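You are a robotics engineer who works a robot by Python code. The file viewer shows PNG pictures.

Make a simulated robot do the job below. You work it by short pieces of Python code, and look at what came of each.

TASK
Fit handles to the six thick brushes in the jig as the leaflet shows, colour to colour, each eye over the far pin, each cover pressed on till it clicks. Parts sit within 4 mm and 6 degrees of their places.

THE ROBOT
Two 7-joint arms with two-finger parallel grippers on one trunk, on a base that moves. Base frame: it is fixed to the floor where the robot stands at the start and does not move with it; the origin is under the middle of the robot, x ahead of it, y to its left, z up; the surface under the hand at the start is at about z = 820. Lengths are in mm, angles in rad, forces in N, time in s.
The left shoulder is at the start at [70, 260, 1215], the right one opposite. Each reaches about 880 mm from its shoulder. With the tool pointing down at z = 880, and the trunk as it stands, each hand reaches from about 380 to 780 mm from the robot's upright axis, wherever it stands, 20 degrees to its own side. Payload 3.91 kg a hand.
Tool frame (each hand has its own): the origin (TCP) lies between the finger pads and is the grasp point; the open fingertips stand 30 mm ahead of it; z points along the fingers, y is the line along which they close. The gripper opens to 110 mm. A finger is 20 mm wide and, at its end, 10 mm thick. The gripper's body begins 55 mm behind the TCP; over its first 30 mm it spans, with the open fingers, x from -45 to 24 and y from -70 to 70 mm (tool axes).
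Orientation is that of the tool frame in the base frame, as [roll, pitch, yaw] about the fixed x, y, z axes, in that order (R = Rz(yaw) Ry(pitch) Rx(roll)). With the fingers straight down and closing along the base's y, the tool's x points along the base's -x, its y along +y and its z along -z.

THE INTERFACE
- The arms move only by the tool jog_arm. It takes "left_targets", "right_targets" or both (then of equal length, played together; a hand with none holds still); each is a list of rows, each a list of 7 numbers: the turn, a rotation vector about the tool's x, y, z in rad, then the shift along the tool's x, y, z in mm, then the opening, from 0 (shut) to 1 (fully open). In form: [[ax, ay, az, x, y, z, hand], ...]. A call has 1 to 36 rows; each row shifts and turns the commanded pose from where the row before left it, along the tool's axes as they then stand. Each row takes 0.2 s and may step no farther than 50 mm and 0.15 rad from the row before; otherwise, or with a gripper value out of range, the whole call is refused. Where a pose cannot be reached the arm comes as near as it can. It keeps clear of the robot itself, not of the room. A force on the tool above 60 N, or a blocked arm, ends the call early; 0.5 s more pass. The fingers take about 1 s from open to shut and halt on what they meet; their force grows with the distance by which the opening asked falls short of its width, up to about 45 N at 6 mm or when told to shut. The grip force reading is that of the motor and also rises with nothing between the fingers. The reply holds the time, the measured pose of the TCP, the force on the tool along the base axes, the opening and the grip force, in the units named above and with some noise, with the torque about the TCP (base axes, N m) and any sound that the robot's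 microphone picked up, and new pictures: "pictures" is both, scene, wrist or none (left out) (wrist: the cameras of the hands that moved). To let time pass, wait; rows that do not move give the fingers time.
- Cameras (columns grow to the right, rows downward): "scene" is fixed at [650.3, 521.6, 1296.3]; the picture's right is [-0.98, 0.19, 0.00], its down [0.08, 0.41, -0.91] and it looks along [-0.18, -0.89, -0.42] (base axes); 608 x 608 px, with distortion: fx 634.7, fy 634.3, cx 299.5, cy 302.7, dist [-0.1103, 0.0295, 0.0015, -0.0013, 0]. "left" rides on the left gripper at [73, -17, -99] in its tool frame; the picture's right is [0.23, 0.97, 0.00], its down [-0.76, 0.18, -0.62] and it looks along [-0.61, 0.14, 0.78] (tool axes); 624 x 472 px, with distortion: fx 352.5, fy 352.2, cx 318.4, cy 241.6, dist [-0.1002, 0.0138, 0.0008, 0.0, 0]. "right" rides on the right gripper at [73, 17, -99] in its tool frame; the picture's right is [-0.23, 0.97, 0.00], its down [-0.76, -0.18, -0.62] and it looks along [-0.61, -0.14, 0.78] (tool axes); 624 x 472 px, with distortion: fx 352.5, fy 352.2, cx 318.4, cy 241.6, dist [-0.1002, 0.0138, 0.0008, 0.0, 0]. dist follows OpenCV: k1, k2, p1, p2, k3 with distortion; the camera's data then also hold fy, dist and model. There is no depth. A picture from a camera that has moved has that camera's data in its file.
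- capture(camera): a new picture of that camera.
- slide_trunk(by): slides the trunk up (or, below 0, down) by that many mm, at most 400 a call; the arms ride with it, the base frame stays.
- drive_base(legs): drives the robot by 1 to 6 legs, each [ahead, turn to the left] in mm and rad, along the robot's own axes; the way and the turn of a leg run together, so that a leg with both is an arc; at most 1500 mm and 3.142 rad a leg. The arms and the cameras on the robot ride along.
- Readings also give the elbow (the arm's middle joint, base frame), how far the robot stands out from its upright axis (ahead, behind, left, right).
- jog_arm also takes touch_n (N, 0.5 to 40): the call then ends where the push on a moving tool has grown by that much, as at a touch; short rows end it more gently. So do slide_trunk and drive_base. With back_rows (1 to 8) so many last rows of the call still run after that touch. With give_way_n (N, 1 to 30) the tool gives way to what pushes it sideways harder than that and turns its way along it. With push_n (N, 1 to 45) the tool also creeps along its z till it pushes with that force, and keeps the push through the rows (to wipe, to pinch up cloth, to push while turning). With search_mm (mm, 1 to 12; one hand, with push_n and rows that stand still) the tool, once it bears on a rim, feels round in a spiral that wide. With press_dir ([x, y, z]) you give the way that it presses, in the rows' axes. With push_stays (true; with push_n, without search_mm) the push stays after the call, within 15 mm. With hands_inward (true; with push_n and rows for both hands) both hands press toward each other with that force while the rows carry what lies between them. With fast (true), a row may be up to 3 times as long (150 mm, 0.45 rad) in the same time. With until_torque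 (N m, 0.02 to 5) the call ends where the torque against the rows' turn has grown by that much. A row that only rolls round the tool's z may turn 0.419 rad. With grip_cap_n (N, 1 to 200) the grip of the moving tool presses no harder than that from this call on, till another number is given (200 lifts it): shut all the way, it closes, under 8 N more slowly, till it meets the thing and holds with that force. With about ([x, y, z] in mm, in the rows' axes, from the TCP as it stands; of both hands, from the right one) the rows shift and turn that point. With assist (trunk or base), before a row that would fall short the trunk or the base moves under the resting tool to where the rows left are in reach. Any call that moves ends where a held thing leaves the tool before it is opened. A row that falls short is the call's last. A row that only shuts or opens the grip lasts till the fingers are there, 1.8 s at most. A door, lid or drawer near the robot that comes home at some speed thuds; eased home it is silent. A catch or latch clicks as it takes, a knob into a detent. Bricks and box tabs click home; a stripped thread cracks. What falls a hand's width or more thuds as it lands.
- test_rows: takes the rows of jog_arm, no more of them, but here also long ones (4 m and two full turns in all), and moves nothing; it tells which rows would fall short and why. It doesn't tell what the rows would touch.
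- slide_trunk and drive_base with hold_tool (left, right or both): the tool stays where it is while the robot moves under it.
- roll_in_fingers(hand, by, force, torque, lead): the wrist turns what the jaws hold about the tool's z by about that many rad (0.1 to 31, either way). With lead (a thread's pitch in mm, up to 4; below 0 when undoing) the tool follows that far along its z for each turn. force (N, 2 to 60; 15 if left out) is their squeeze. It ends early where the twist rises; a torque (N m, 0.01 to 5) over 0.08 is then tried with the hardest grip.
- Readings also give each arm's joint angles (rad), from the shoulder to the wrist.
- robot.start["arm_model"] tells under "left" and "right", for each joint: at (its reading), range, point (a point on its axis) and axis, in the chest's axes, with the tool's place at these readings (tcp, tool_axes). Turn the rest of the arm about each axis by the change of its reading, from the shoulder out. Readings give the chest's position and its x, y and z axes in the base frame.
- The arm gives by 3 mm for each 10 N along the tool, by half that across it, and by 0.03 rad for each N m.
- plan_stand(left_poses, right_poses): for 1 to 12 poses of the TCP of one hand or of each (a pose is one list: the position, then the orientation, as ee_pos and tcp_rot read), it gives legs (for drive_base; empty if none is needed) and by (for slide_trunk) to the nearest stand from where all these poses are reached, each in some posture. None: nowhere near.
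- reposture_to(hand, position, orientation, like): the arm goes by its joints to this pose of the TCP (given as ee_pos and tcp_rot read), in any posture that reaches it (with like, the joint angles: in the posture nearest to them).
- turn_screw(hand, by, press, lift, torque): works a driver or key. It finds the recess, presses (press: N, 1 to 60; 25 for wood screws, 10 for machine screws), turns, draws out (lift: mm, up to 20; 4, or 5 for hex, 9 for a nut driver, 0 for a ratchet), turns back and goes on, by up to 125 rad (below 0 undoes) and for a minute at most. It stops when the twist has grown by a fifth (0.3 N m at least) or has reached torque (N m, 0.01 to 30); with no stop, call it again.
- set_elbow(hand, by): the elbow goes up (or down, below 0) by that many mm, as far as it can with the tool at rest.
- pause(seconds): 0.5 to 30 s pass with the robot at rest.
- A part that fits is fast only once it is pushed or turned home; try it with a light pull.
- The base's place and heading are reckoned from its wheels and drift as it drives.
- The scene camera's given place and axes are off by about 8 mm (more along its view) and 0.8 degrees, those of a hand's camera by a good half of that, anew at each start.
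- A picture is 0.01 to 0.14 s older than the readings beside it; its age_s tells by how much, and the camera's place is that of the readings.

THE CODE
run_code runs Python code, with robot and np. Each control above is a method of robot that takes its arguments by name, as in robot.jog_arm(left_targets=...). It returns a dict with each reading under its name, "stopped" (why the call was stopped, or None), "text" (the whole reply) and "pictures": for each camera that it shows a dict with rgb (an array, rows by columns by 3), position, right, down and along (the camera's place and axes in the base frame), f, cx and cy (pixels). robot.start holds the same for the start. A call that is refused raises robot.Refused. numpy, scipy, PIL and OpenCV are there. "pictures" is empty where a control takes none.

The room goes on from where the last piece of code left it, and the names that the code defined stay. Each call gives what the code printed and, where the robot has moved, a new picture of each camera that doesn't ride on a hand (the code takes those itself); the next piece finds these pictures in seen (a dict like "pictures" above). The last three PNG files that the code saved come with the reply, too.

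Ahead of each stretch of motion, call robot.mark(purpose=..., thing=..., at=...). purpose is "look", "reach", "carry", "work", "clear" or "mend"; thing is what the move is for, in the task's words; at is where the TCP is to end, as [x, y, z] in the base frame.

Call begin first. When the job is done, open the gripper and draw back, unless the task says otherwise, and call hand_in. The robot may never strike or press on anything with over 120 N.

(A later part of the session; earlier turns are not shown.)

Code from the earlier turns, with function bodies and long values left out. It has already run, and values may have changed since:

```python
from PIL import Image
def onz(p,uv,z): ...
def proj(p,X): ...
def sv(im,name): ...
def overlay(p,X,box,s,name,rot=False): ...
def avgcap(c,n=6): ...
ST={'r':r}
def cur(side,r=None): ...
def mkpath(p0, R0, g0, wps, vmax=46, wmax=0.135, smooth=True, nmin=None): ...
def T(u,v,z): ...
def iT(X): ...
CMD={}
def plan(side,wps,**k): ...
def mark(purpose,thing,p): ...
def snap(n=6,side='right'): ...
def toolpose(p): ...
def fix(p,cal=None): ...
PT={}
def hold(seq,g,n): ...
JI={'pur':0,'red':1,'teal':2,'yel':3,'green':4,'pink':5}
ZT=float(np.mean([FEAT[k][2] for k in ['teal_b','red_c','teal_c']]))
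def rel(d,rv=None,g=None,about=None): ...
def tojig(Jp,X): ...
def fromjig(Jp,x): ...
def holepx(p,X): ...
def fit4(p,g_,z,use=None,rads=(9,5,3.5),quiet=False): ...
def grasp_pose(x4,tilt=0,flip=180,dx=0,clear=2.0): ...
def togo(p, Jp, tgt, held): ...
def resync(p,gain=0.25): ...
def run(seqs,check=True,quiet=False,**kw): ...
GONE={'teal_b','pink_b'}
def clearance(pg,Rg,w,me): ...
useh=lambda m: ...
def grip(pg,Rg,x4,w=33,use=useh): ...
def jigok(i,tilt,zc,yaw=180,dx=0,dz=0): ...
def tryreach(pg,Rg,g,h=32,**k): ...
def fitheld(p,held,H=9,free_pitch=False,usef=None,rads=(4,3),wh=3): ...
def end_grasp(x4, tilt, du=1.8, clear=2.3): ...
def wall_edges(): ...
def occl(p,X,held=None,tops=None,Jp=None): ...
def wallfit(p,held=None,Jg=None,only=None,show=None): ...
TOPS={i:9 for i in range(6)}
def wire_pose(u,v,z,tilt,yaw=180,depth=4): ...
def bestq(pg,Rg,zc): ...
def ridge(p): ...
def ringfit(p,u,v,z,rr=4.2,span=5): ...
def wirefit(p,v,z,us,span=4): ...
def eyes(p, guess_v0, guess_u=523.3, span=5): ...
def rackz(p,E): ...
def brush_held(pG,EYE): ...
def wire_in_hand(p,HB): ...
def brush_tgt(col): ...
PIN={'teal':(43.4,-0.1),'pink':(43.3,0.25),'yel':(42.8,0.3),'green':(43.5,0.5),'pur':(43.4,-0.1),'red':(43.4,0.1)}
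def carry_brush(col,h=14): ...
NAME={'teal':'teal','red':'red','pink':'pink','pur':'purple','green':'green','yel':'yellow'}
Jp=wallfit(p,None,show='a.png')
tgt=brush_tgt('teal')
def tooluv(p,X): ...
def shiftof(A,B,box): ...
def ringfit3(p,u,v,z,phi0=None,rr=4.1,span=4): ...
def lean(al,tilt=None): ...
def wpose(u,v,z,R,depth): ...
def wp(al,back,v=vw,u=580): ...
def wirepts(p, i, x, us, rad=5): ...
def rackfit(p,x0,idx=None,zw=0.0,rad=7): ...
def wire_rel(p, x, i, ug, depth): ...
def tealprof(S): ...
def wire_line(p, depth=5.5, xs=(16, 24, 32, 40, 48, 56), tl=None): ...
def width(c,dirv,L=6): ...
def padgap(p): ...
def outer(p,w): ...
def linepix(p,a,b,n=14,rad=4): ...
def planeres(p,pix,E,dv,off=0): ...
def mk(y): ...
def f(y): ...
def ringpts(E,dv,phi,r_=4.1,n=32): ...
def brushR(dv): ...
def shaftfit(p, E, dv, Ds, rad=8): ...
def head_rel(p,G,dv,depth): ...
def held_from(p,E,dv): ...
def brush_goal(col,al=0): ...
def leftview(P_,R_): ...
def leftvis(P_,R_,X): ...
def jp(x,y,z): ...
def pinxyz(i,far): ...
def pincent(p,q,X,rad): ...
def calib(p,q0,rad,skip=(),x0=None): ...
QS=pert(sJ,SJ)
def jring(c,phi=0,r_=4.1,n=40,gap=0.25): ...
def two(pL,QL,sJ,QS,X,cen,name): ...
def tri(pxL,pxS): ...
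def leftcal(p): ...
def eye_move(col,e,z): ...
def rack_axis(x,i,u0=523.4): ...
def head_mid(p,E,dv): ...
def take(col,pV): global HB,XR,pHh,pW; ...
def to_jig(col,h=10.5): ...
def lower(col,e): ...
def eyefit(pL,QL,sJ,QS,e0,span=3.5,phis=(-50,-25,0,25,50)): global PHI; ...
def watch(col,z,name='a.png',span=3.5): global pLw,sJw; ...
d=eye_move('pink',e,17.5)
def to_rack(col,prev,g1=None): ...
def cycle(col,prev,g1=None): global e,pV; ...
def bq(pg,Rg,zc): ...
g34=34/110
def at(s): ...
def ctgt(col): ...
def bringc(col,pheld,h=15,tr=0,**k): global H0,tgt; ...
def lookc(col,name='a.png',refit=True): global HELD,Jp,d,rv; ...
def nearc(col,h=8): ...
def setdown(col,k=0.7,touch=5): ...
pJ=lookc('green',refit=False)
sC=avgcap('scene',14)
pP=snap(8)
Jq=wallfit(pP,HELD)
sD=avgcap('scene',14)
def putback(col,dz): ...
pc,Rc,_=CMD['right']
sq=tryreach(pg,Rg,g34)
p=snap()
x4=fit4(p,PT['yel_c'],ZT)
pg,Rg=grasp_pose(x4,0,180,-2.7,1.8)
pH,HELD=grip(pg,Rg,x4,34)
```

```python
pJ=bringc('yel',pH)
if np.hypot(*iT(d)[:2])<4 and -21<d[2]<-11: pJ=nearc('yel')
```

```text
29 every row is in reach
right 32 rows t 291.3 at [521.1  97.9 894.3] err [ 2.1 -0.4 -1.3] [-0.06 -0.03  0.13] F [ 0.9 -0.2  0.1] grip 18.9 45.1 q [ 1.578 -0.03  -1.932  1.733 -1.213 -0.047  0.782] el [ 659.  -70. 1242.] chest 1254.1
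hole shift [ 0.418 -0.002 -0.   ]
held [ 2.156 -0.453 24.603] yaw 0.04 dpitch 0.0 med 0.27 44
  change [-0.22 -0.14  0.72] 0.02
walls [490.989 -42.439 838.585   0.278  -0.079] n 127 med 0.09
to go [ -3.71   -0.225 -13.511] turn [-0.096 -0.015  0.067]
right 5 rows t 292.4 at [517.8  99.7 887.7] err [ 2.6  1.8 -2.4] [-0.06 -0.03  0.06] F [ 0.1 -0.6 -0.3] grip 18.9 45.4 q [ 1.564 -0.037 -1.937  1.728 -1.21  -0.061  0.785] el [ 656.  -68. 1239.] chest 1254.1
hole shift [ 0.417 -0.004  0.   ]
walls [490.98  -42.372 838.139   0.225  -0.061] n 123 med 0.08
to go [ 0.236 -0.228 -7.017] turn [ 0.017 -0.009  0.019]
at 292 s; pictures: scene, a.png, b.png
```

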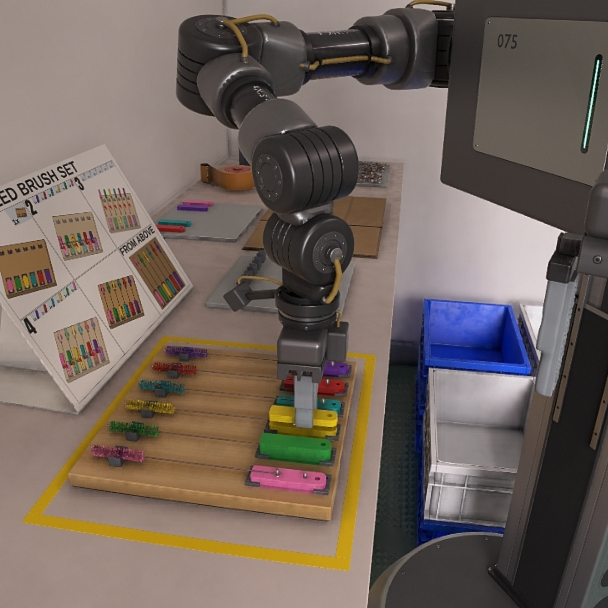

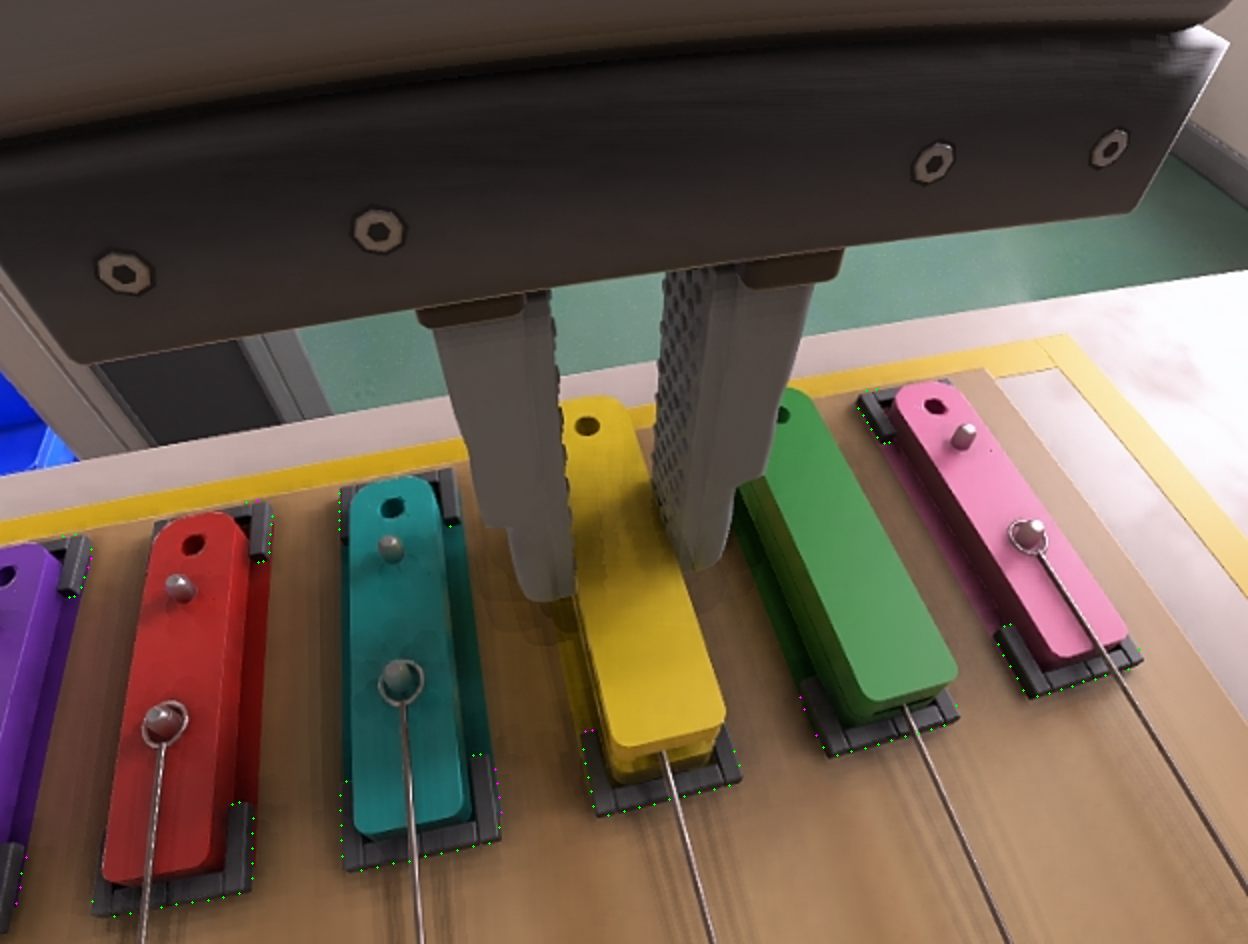

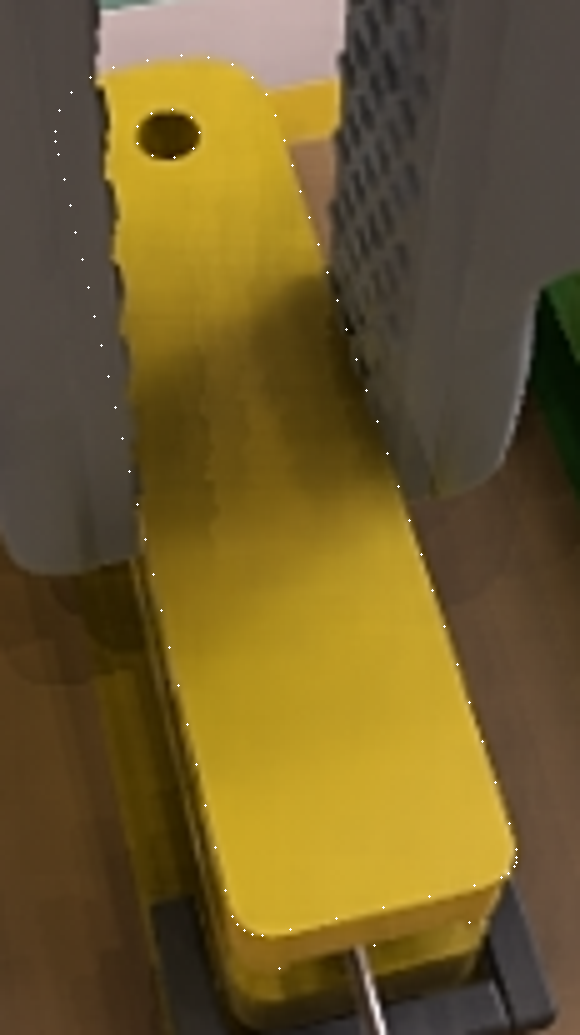

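```python
def seam(p): 
    t,Rt=toolpose(p); c=t+Rt@HELD[0]; R=Rt@HELD[1]; u=proj(fix(p),c+R@[40,0,-9])[0].round().astype(int)
    return overlay(p,None,(u[0]-50,max(0,u[1]-35),u[0]+50,max(0,u[1]-35)+72),6,None)[::-1,::-1]
def side(s,i):
    u=proj(QS,jp(31,47*i,9))[0].round().astype(int); return overlay(s,None,(u[0]-50,u[1]-20,u[0]+50,u[1]+18),12,None)
def pull(col):
    p0=snap(6); s0=avgcap('scene',12); togo(p0,wallfit(p0,HELD),tgt,HELD)
    pc,Rc,_=CMD['right']; mark('work',NAME[col]+' cover',pc+[0,0,2.3])
    run({'right':hold(plan('right',[(pc+[0,0,2.3],Rc,0,1.5)],smooth=False),0,2)})
    p1=snap(6); s1=avgcap('scene',12); d_,_=togo(p1,wallfit(p1,HELD),tgt,HELD)
    sv(np.ascontiguousarray(np.vstack([np.hstack([seam(p0),seam(p1)]),side(s0,JI[col]),side(s1,JI[col])])),'a.png'); return -d_[2]
def press(col,k):
    dd=d*[k,k,1]; w2=rel(dd+[0,0,-2.0],None,0); mark('work',NAME[col]+' cover',w2[0]); sq=[CMD['right']]
    if k: sq=hold(plan('right',[rel(dd*[1,1,0]+[0,0,-0.3],None,0)],smooth=False),0,1)
    sq+=mkpath(*sq[-1],[(*w2,1.5)],smooth=False)[1:]
    r=run({'right':hold(sq,0,1)},touch_n=6); return 'snap' in r['text'] or 'click' in r['text']
if press('yel',0): dz=pull('yel')
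else: pJ=lookc('yel',refit=False)
```

```text
right 8 rows t 294.2 at [517.9  99.  880.7] err [ 2.6  1.  -0.4] [-0.17 -0.09  0.06] F [ 2.  -0.8  4.1] grip 18.9 44.9 q [ 1.569 -0.045 -1.965  1.721 -1.182 -0.058  0.787] el [ 654.  -66. 1239.] chest 1249.6
  | heard: snap
walls [490.983 -43.997 838.419   0.167  -0.057] n 117 med 0.09
to go [ 0.152 -0.256 -0.179] turn [0.067 0.107 0.037]
right 4 rows t 295.1 at [517.8  99.  880.7] err [ 2.5  1.  -2.7] [ 0.   -0.26 -0.05] F [2.8 1.  0.8] grip 18.9 44.7 q [ 1.569 -0.045 -1.965  1.724 -1.183 -0.059  0.791] el [ 654.  -66. 1239.] chest 1249.5
walls [491.025 -43.942 838.391   0.18   -0.068] n 118 med 0.07
to go [ 0.183 -0.264 -0.247] turn [0.057 0.158 0.042]
at 295 s; pictures: scene, a.png
```

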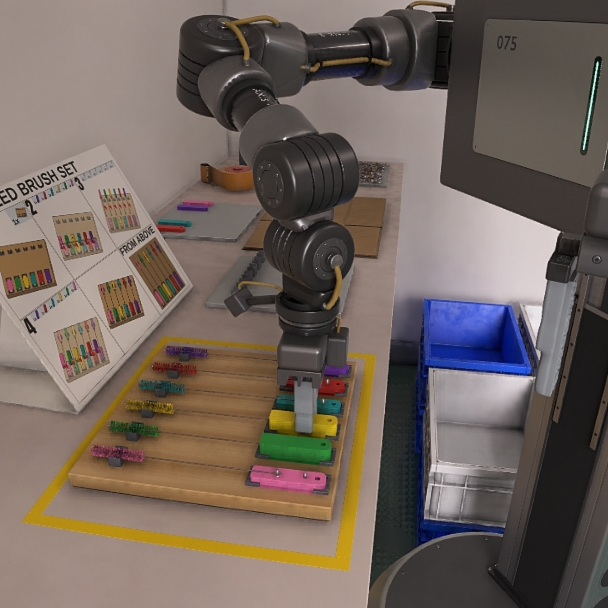

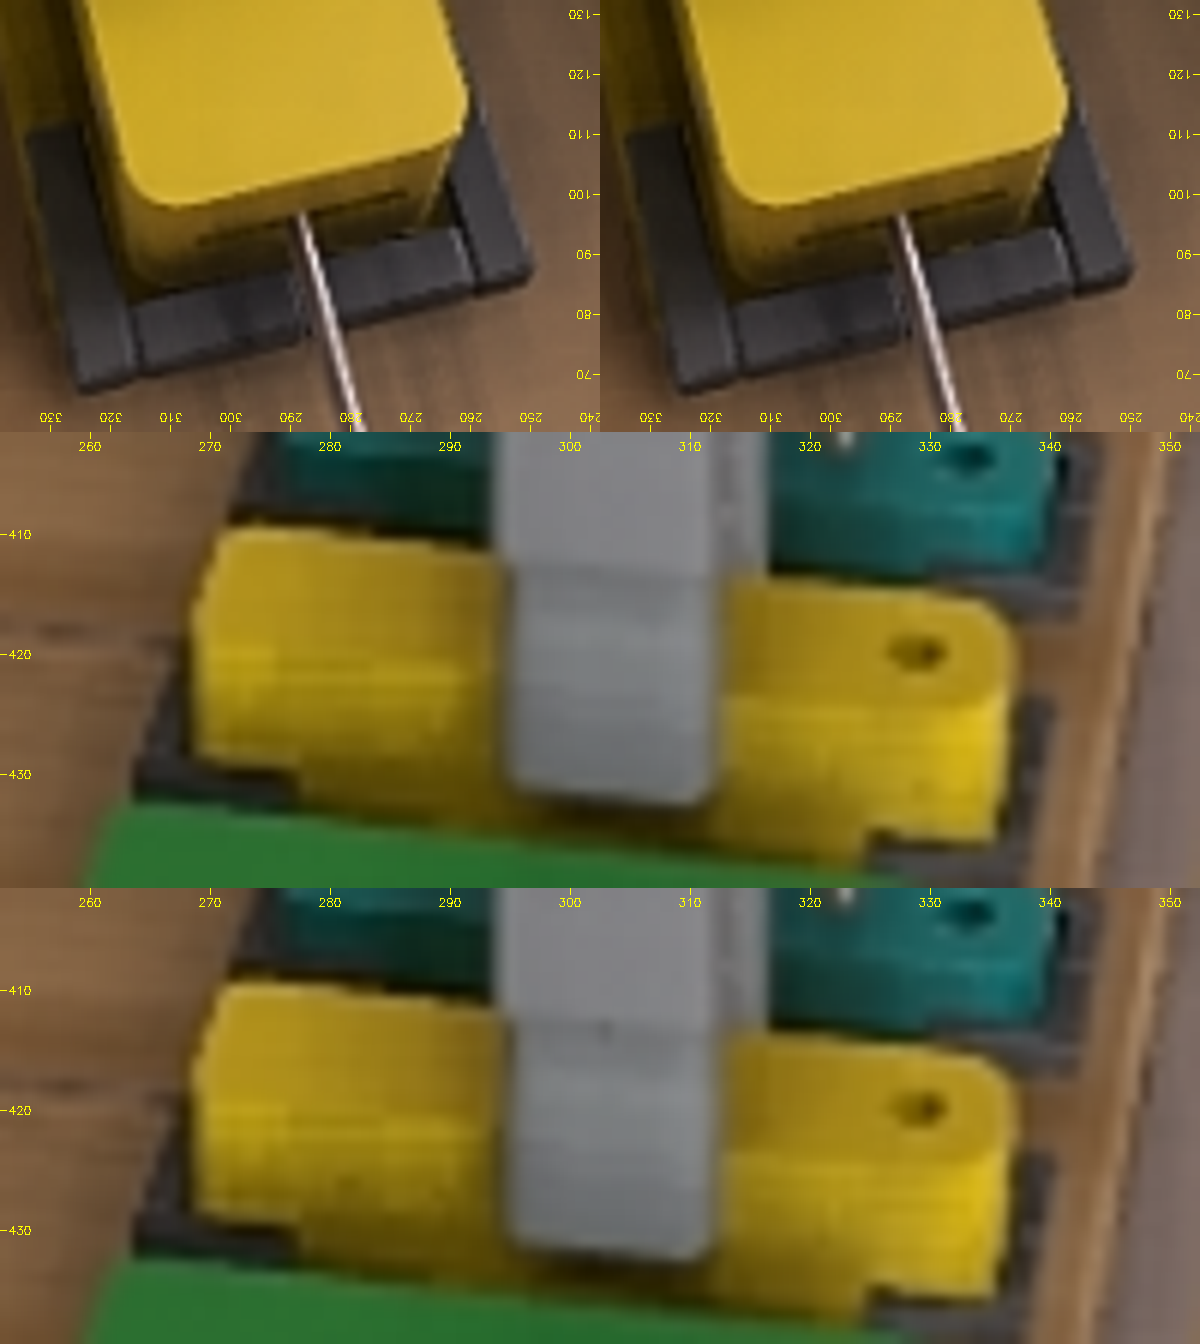

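```python
dz=pull('yel')
```

```text
walls [491.046 -43.948 838.391   0.19   -0.061] n 118 med 0.07
to go [ 0.178 -0.264 -0.247] turn [0.057 0.158 0.053]
right 4 rows t 296.0 at [518.   97.7 881.3] err [ 2.8 -0.3 -4.4] [-0.28 -0.2   0.01] F [ 1.4 -2.5 -0.7] grip 18.9 44.9 q [ 1.571 -0.047 -1.963  1.721 -1.187 -0.052  0.787] el [ 656.  -67. 1237.] chest 1249.5
walls [490.466 -43.207 838.402   0.167  -0.062] n 118 med 0.08
to go [ 0.16  -0.324 -1.89 ] turn [0.223 0.075 0.017]
at 296 s; pictures: scene, a.png
```

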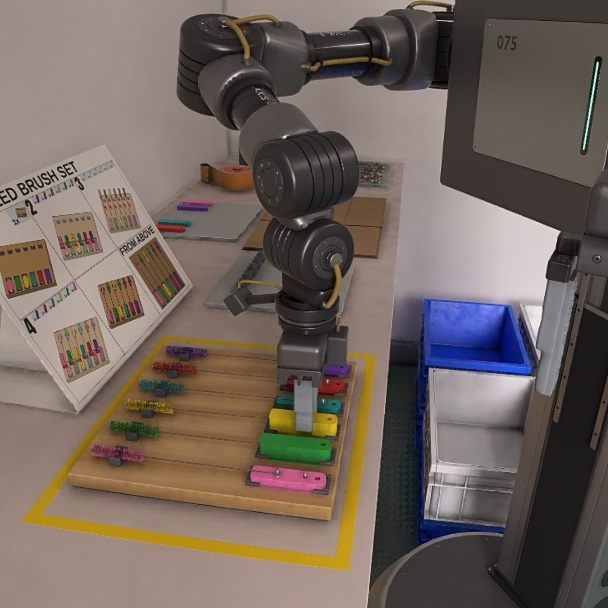

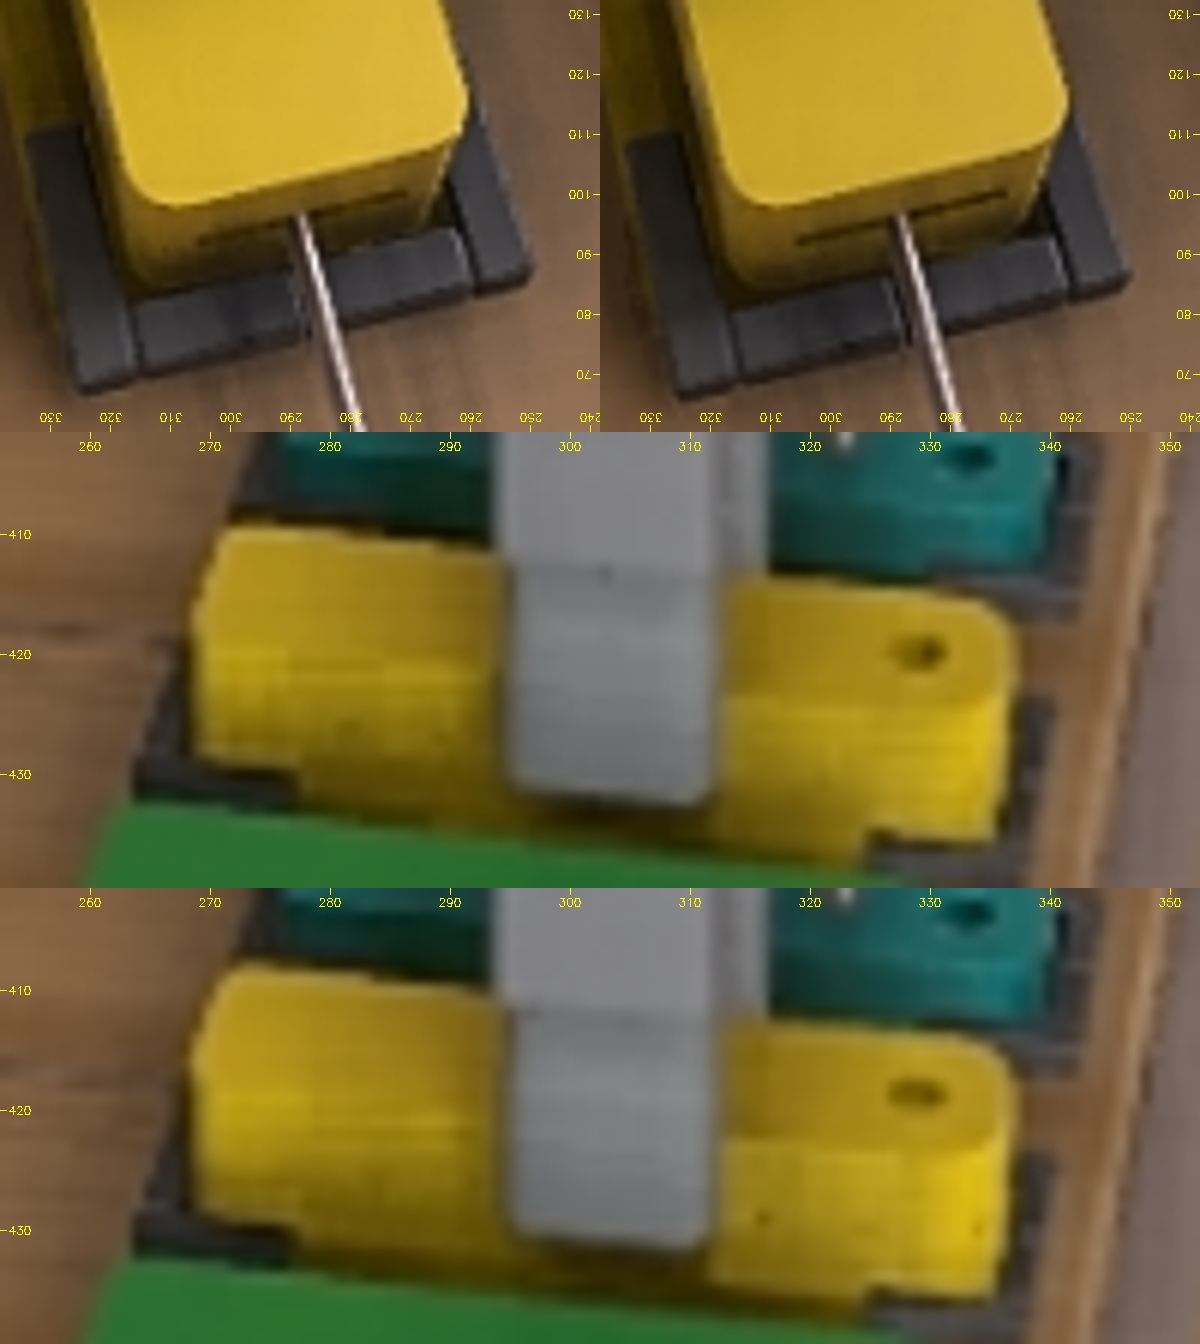

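```python
def finish(col,dz):
    putback(col,dz+0.8); TOPS[JI[col]]=18; GONE.add(col+'_c')
    pc,Rc,_=CMD['right']; mark('clear',NAME[col]+' cover',pc+[0,0,32]); run({'right':[(pc,Rc,0),(pc,Rc,g34)]},quiet=True)
def fetch(col,tilt,dx=-2.7):
    global p,x4,pH,HELD
    k=col+'_c'; pg,Rg=grasp_pose((*PT[k],ZT),tilt,180,dx); print(clearance(pg,Rg,34,k))
    sq=tryreach(pg,Rg,g34)
    if sq is None: return False
    mark('reach',NAME[col]+' cover',pg); run({'right':hold(sq,g34,2)})
    p=snap(); x4=fit4(p,PT[k],ZT); Image.fromarray(p['rgb']).resize((1248,944),Image.BICUBIC).save('b.png')
    assert np.hypot(*(x4[:2]-PT[k][:2]))<5 and abs(x4[3]-ZT)<2.5
    resync(p,0.0); pg,Rg=grasp_pose(x4,tilt,180,dx,1.3); mark('reach',NAME[col]+' cover',pg); pH,HELD=grip(pg,Rg,x4,34); return True
print(jigok(2,-15,1250),jigok(1,-15,1250))
finish('yel',dz); fetch('teal',-15)
```

```text
[24, 23] [22, 23]
right 3 rows t 296.8 at [517.4  98.8 881.4] err [ 2.2  0.8 -1.6] [-0.11 -0.15 -0.11] F [ 1.8 -1.5  0. ] grip 18.9 44.6 q [ 1.569 -0.045 -1.963  1.724 -1.185 -0.059  0.789] el [ 654.  -66. 1236.] chest 1249.5
{'red_c': np.float64(5.7)}
25 every row is in reach
  grasp: every row is in reach
right 27 rows t 303.0 at [ 946.9 -661.7  894.5] err [-0.8 -1.   1.3] [-0.21 -0.47  0.05] F [-0.3  0.2 -0.7] grip 34.2 0.1 q [ 1.438  1.361 -2.101  0.679 -0.799  0.438 -1.374] el [ 662. -561. 1224.] chest 1251.4
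fit4 [ 957.265 -661.098   -0.677  836.574] n 85 med 0.1
right 8 rows t 305.0 at [ 947.2 -660.6  860.3] err [ 0.4  0.4 -0.1] [-0.15 -0.7  -0.39] F [-0.3  1.3  5.4] grip 19.1 44.8 q [ 1.262  1.321 -2.072  0.642 -0.649  0.494 -1.269] el [ 667. -552. 1205.] chest 1253.9
fit4 [ 958.443 -659.905   -1.194  836.928] n 47 med 0.16
in hand [ 4.009 -0.382 26.334] x-axis [0.963 0.002 0.268] z [ 0.268  0.002 -0.963]
hole [-30.784  -0.048   0.   ]
at 305 s; pictures: scene, b.png, a.png
```

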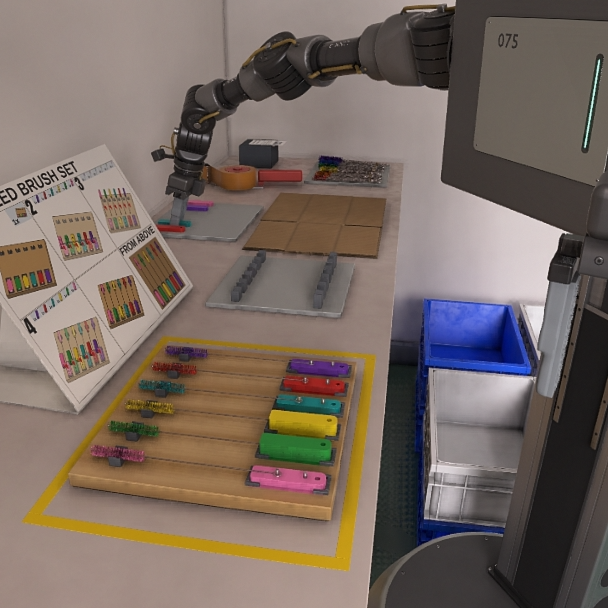

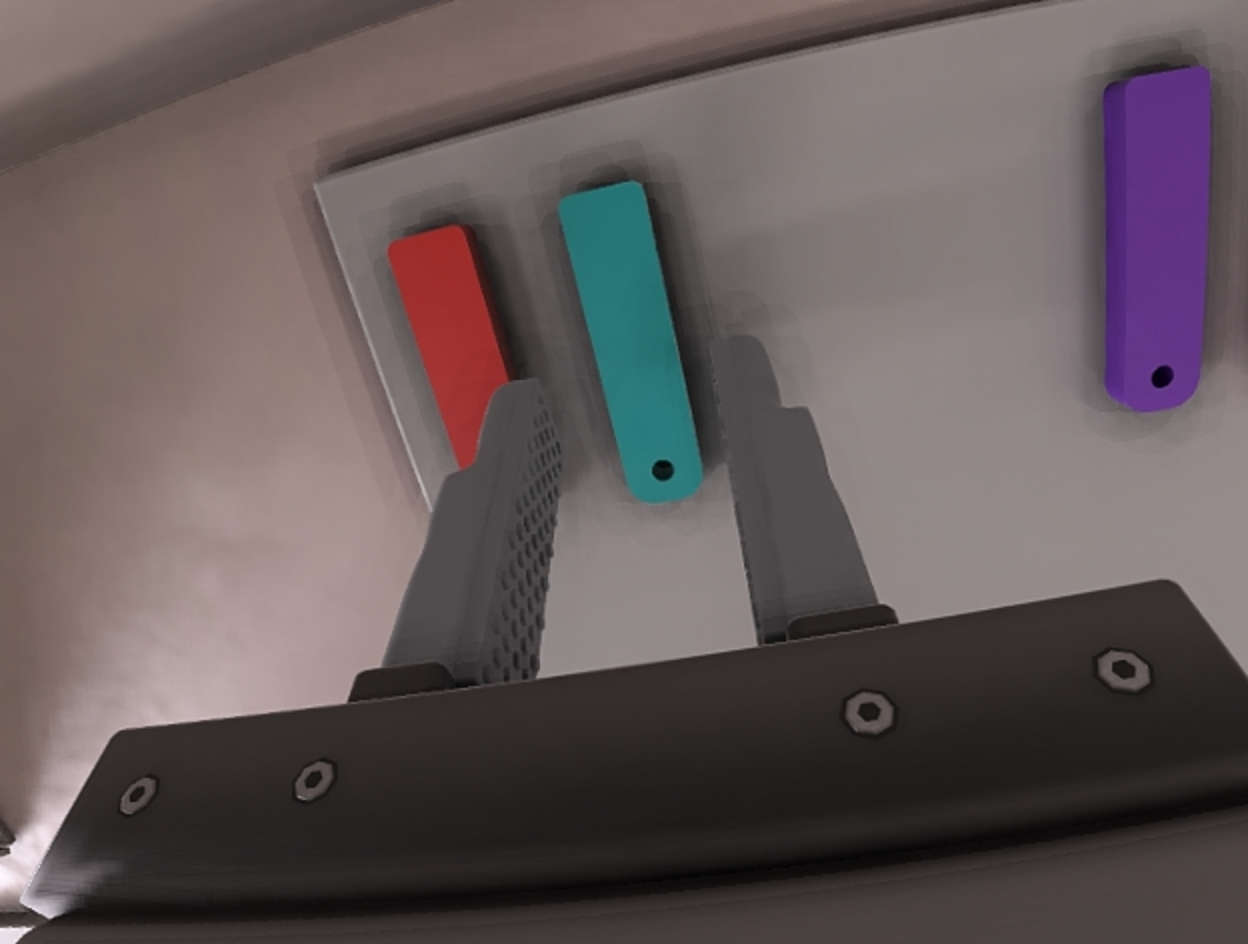

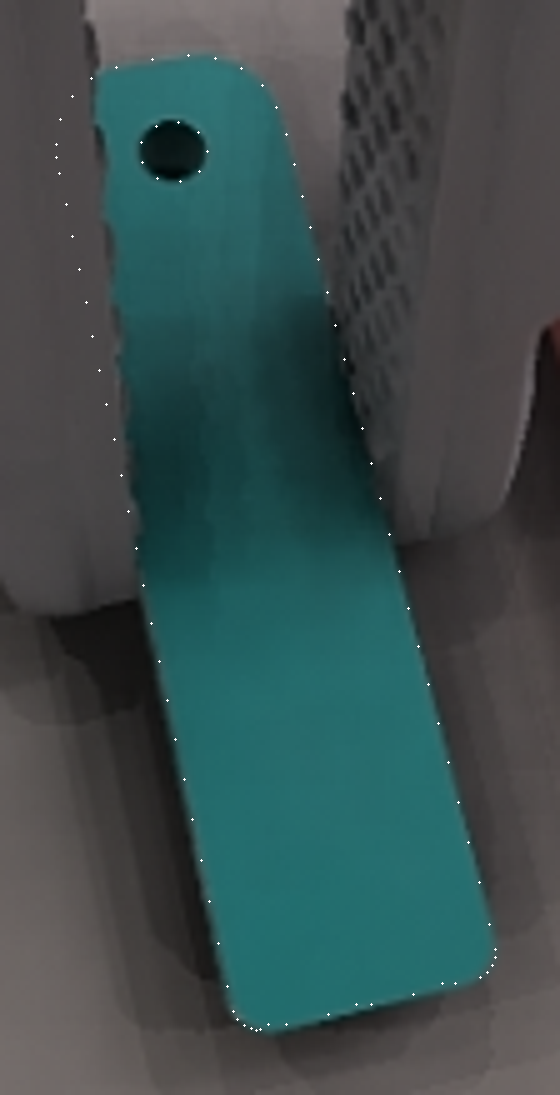

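```python
pJ=bringc('teal',pH)
if np.hypot(*iT(d)[:2])<4.5 and -21<d[2]<-11: pJ=nearc('teal')
sC=avgcap('scene',12); sv(side(sC,2),'c.png')
```

```text
27 every row is in reach
right 30 rows t 311.1 at [512.   51.7 891. ] err [ 0.9  1.  -5. ] [ 0.29 -0.14 -0.33] F [-0.1  0.5 -0.1] grip 19.0 44.8 q [ 1.691 -0.194 -2.131  1.979 -1.239 -0.22   1.187] el [ 618.  -30. 1279.] chest 1251.4
hole shift [-0.023  0.003  0.   ]
held [ 3.708 -0.511 26.861] yaw -0.07 dpitch 0.0 med 0.5 49
  change [-0.3  -0.13  0.53] -0.2
walls [492.903 -42.371 838.311   0.212   0.008] n 148 med 0.05
to go [-2.008 -0.188 -9.737] turn [-0.144  0.042  0.462]
at 311 s; pictures: scene, a.png, b.png, c.png
```

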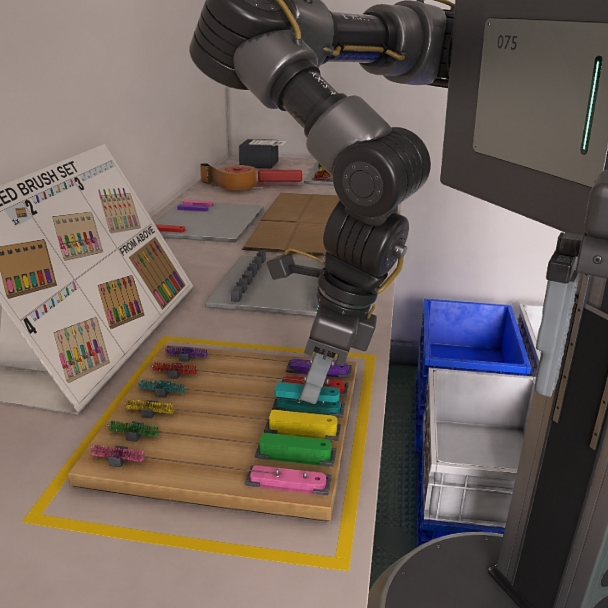

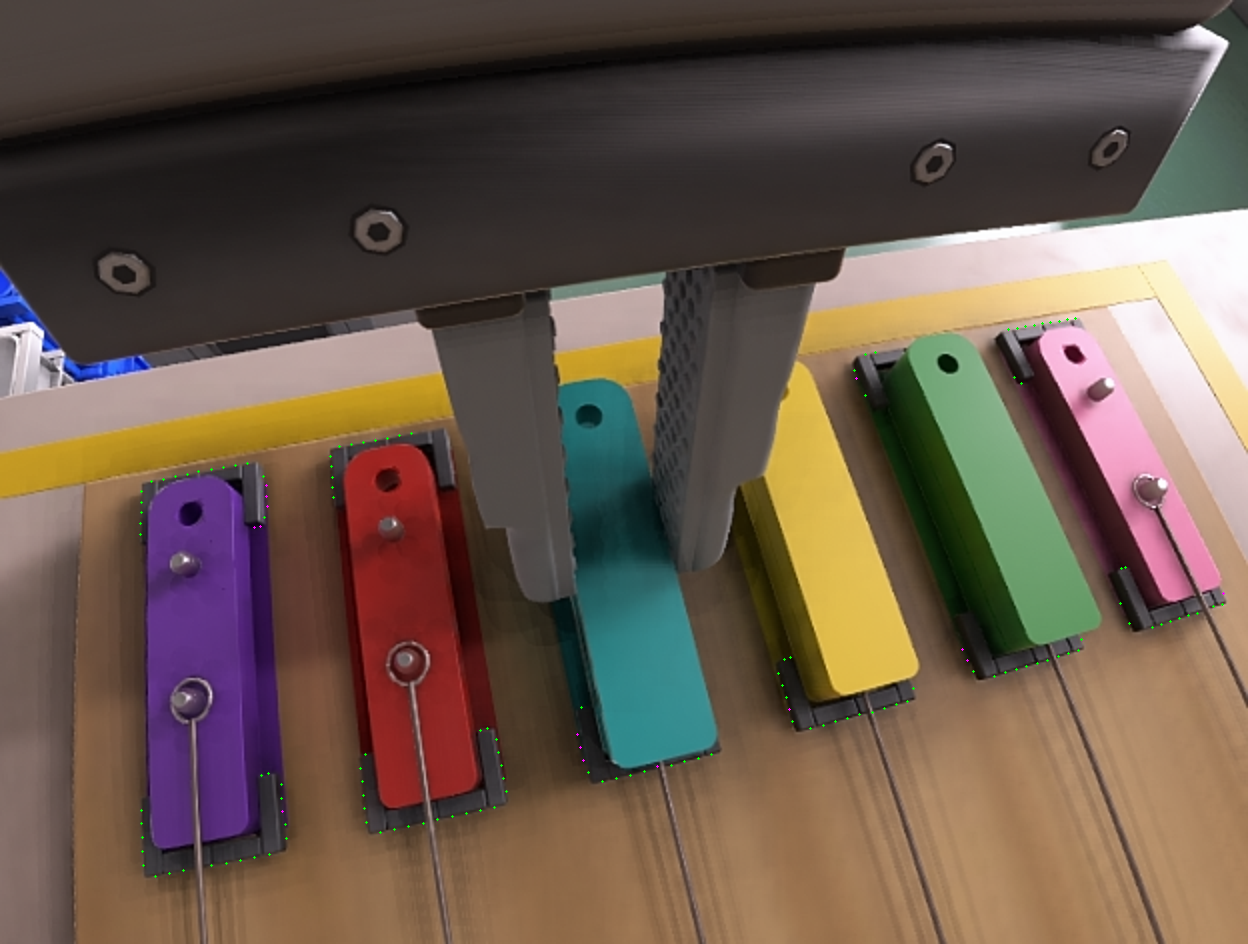

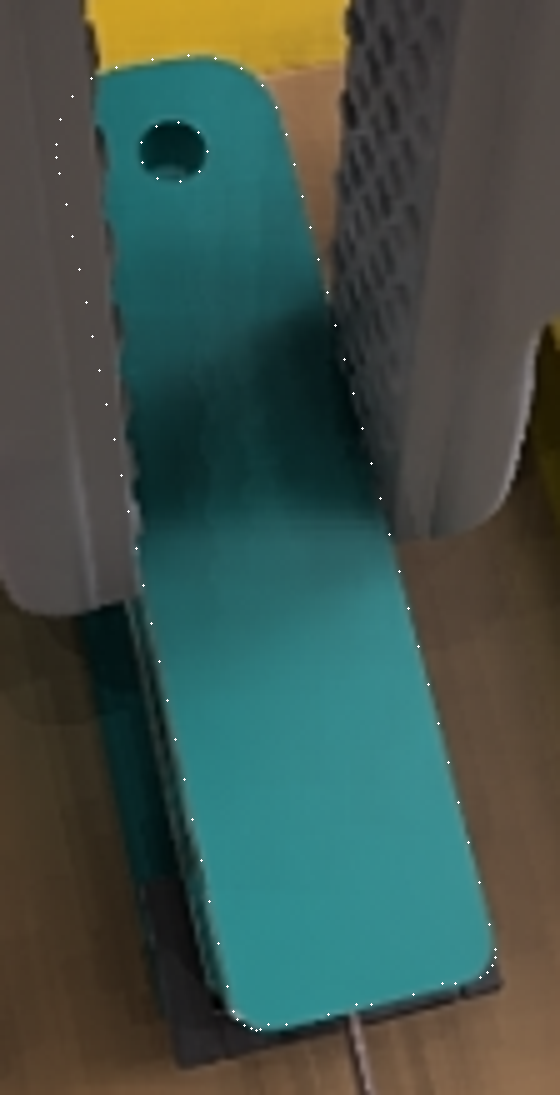

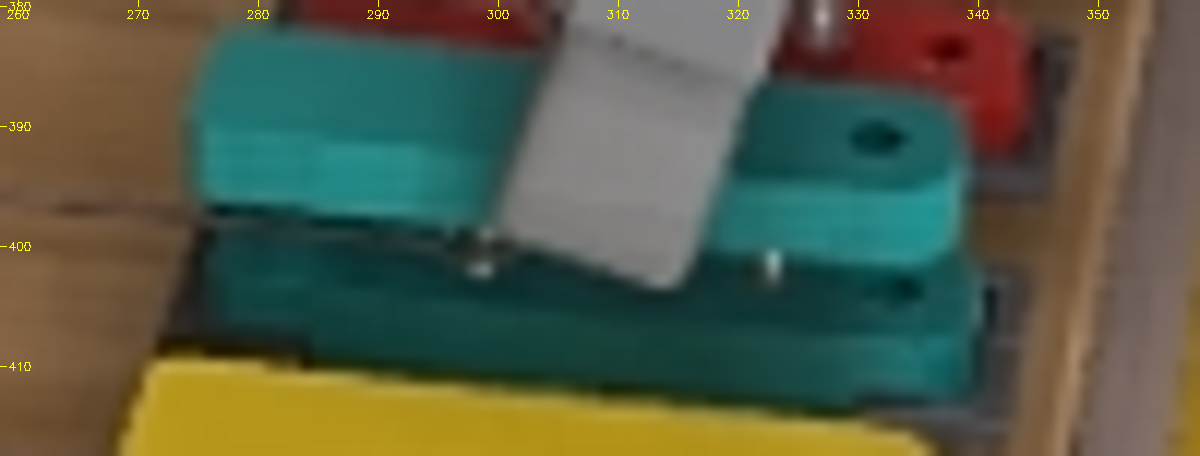

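```python
def halfpose(p,Jp,col):
    i=JI[col]; c=iT(fromjig(Jp,[31,47*i,9])); x=fit4(p,(c[0],c[1],Jp[3]),c[2],rads=(3,2.5),quiet=True); l=tojig(Jp,T(x[0],x[1],x[3]))
    hp,_,_=holepx(p,fromjig(Jp,[0.3,47*i,9])); h=tojig(Jp,onz(fix(p),[hp],c[2])[0])
    print(col,'outline',(l-[0,47*i,0]).round(2),'yaw',round(x[2]-Jp[3],2),'hole',(h-[0,47*i,0]).round(2),'PIN centre',round(PIN[col][0]-12.4,2),PIN[col][1])
for c_ in ('pur','red','pink'): halfpose(pJ,Jp,c_)
pJ=nearc('teal',8.3)
```

```text
pur outline [30.42  0.72  9.91] yaw 0.27 hole [-0.7   0.36  9.  ] PIN centre 31.0 -0.1
red outline [31.08  0.07  9.56] yaw 0.42 hole [ 0.15 -0.17  9.  ] PIN centre 31.0 0.1
pink outline [30.88 -0.22  9.2 ] yaw 0.29 hole [0.23 0.05 9.  ] PIN centre 30.9 0.25
right 4 rows t 312.0 at [509.8  50.6 889.4] err [ 0.8  0.2 -5.2] [ 0.12 -0.14 -0.38] F [0.6 0.7 0.1] grip 19.0 45.0 q [ 1.688 -0.197 -2.133  1.984 -1.239 -0.227  1.185] el [ 617.  -30. 1279.] chest 1251.4
hole shift [ 0.03  -0.007  0.   ]
walls [492.114 -42.236 837.619   0.19   -0.018] n 144 med 0.05
to go [-0.048  0.597 -8.325] turn [-0.164  0.058 -0.033]
at 312 s; pictures: scene, a.png, b.png
```

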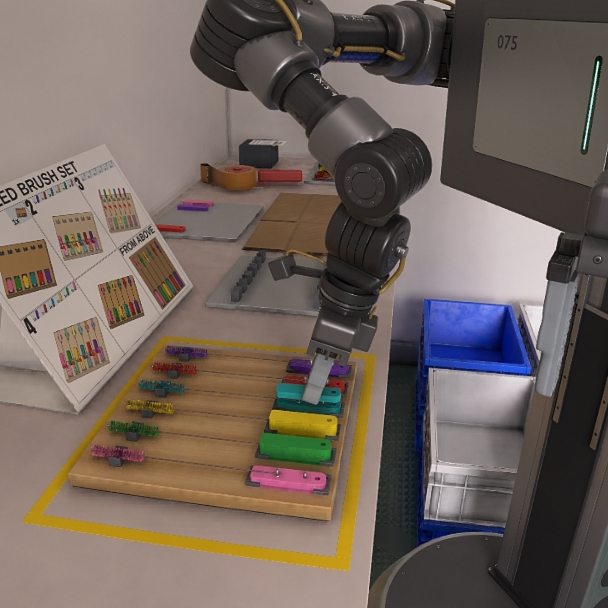

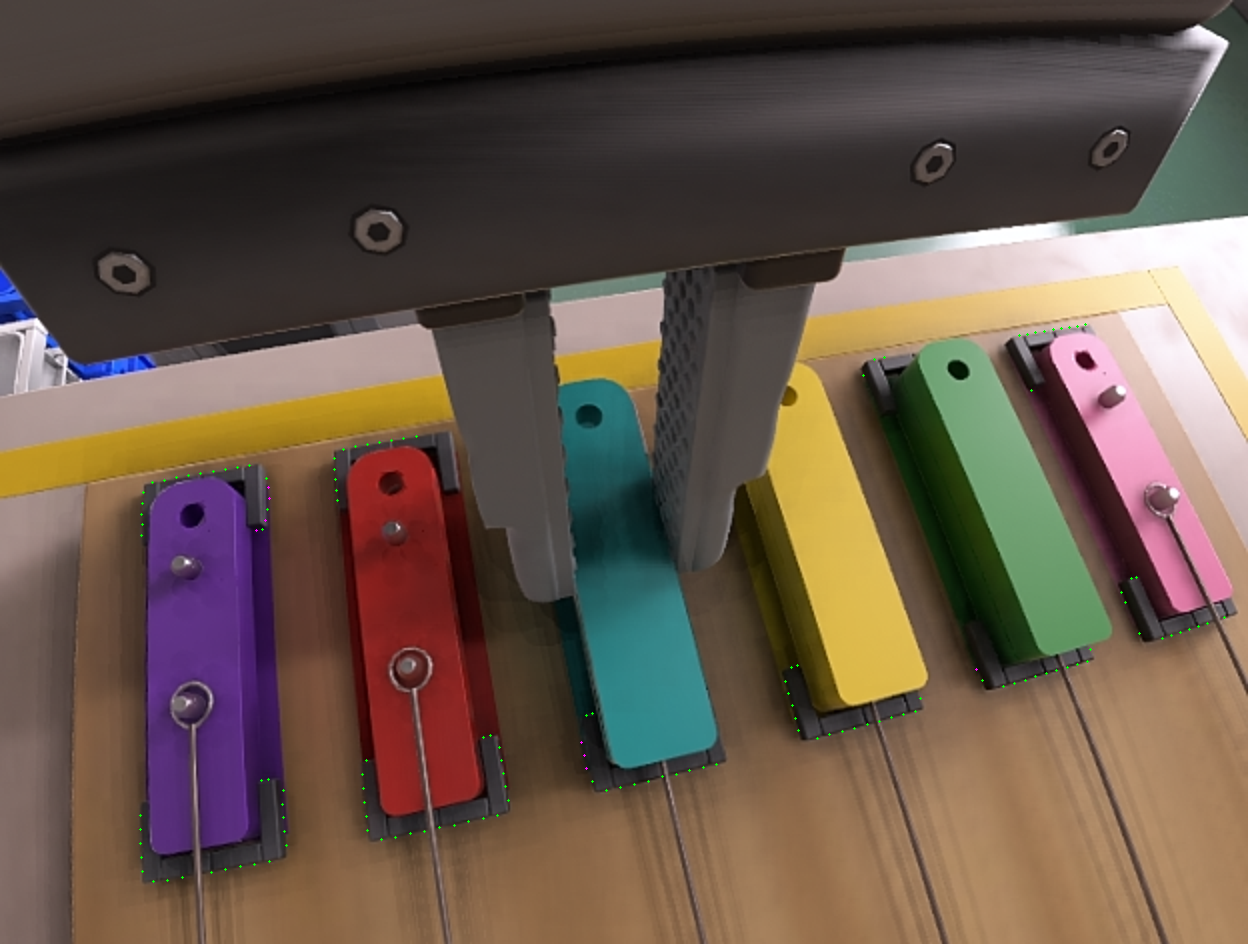

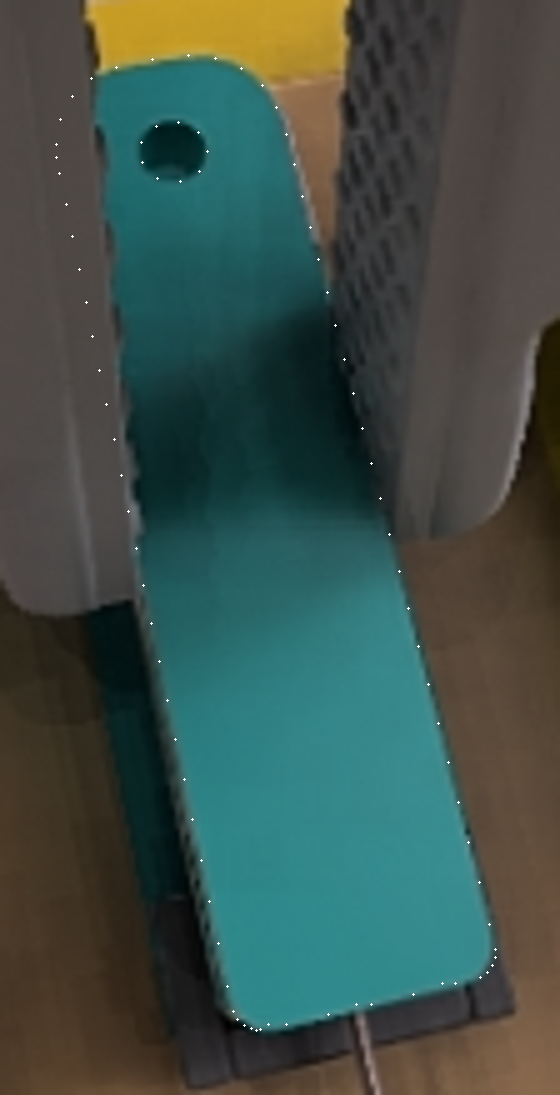

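```python
PIN['pur']=(42.8,0.35)
def pull(col):
    p0=snap(6); s0=avgcap('scene',12); togo(p0,wallfit(p0,HELD),tgt,HELD)
    up=2.4+0.5*float(np.clip(ST['r']['right_contact_force'][2],0,6))
    pc,Rc,_=CMD['right']; mark('work',NAME[col]+' cover',pc+[0,0,up])
    run({'right':hold(plan('right',[(pc+[0,0,up],Rc,0,1.6)],smooth=False),0,2)})
    p1=snap(6); s1=avgcap('scene',12); d_,_=togo(p1,wallfit(p1,HELD),tgt,HELD)
    sv(np.ascontiguousarray(np.vstack([np.hstack([seam(p0),seam(p1)]),side(s0,JI[col]),side(s1,JI[col])])),'a.png'); return -d_[2]
if press('teal',0.7): dz=pull('teal')
else: pJ=lookc('teal',refit=False)
```

```text
right 10 rows t 314.6 at [510.7  52.5 880.9] err [ 1.7  1.7 -3.3] [ 0.   -0.14 -0.41] F [-0.5 -0.6  0.8] grip 19.0 45.2 q [ 1.667 -0.202 -2.145  1.965 -1.237 -0.241  1.176] el [ 613.  -28. 1271.] chest 1251.3
  | heard: snap | stopped in row 10 (right hand): the force on the tool changed by as much as was asked; the commanded pose now lies on the row's line, as far along as the tool got
walls [492.658 -42.472 838.437   0.213  -0.012] n 140 med 0.04
to go [ 0.07  -0.097  0.017] turn [-0.13   0.083 -0.008]
right 4 rows t 315.4 at [511.1  50.9 882. ] err [ 0.4 -1.6 -1.7] [ 0.12 -0.03 -0.38] F [-0.5 -0.4  0.7] grip 19.0 45.0 q [ 1.672 -0.199 -2.142  1.97  -1.237 -0.237  1.178] el [ 615.  -27. 1274.] chest 1251.4
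walls [491.766 -42.75  839.333   0.251  -0.032] n 136 med 0.06
to go [ 0.091  0.138 -2.075] turn [-0.224 -0.022 -0.023]
at 315 s; pictures: scene, a.png
```

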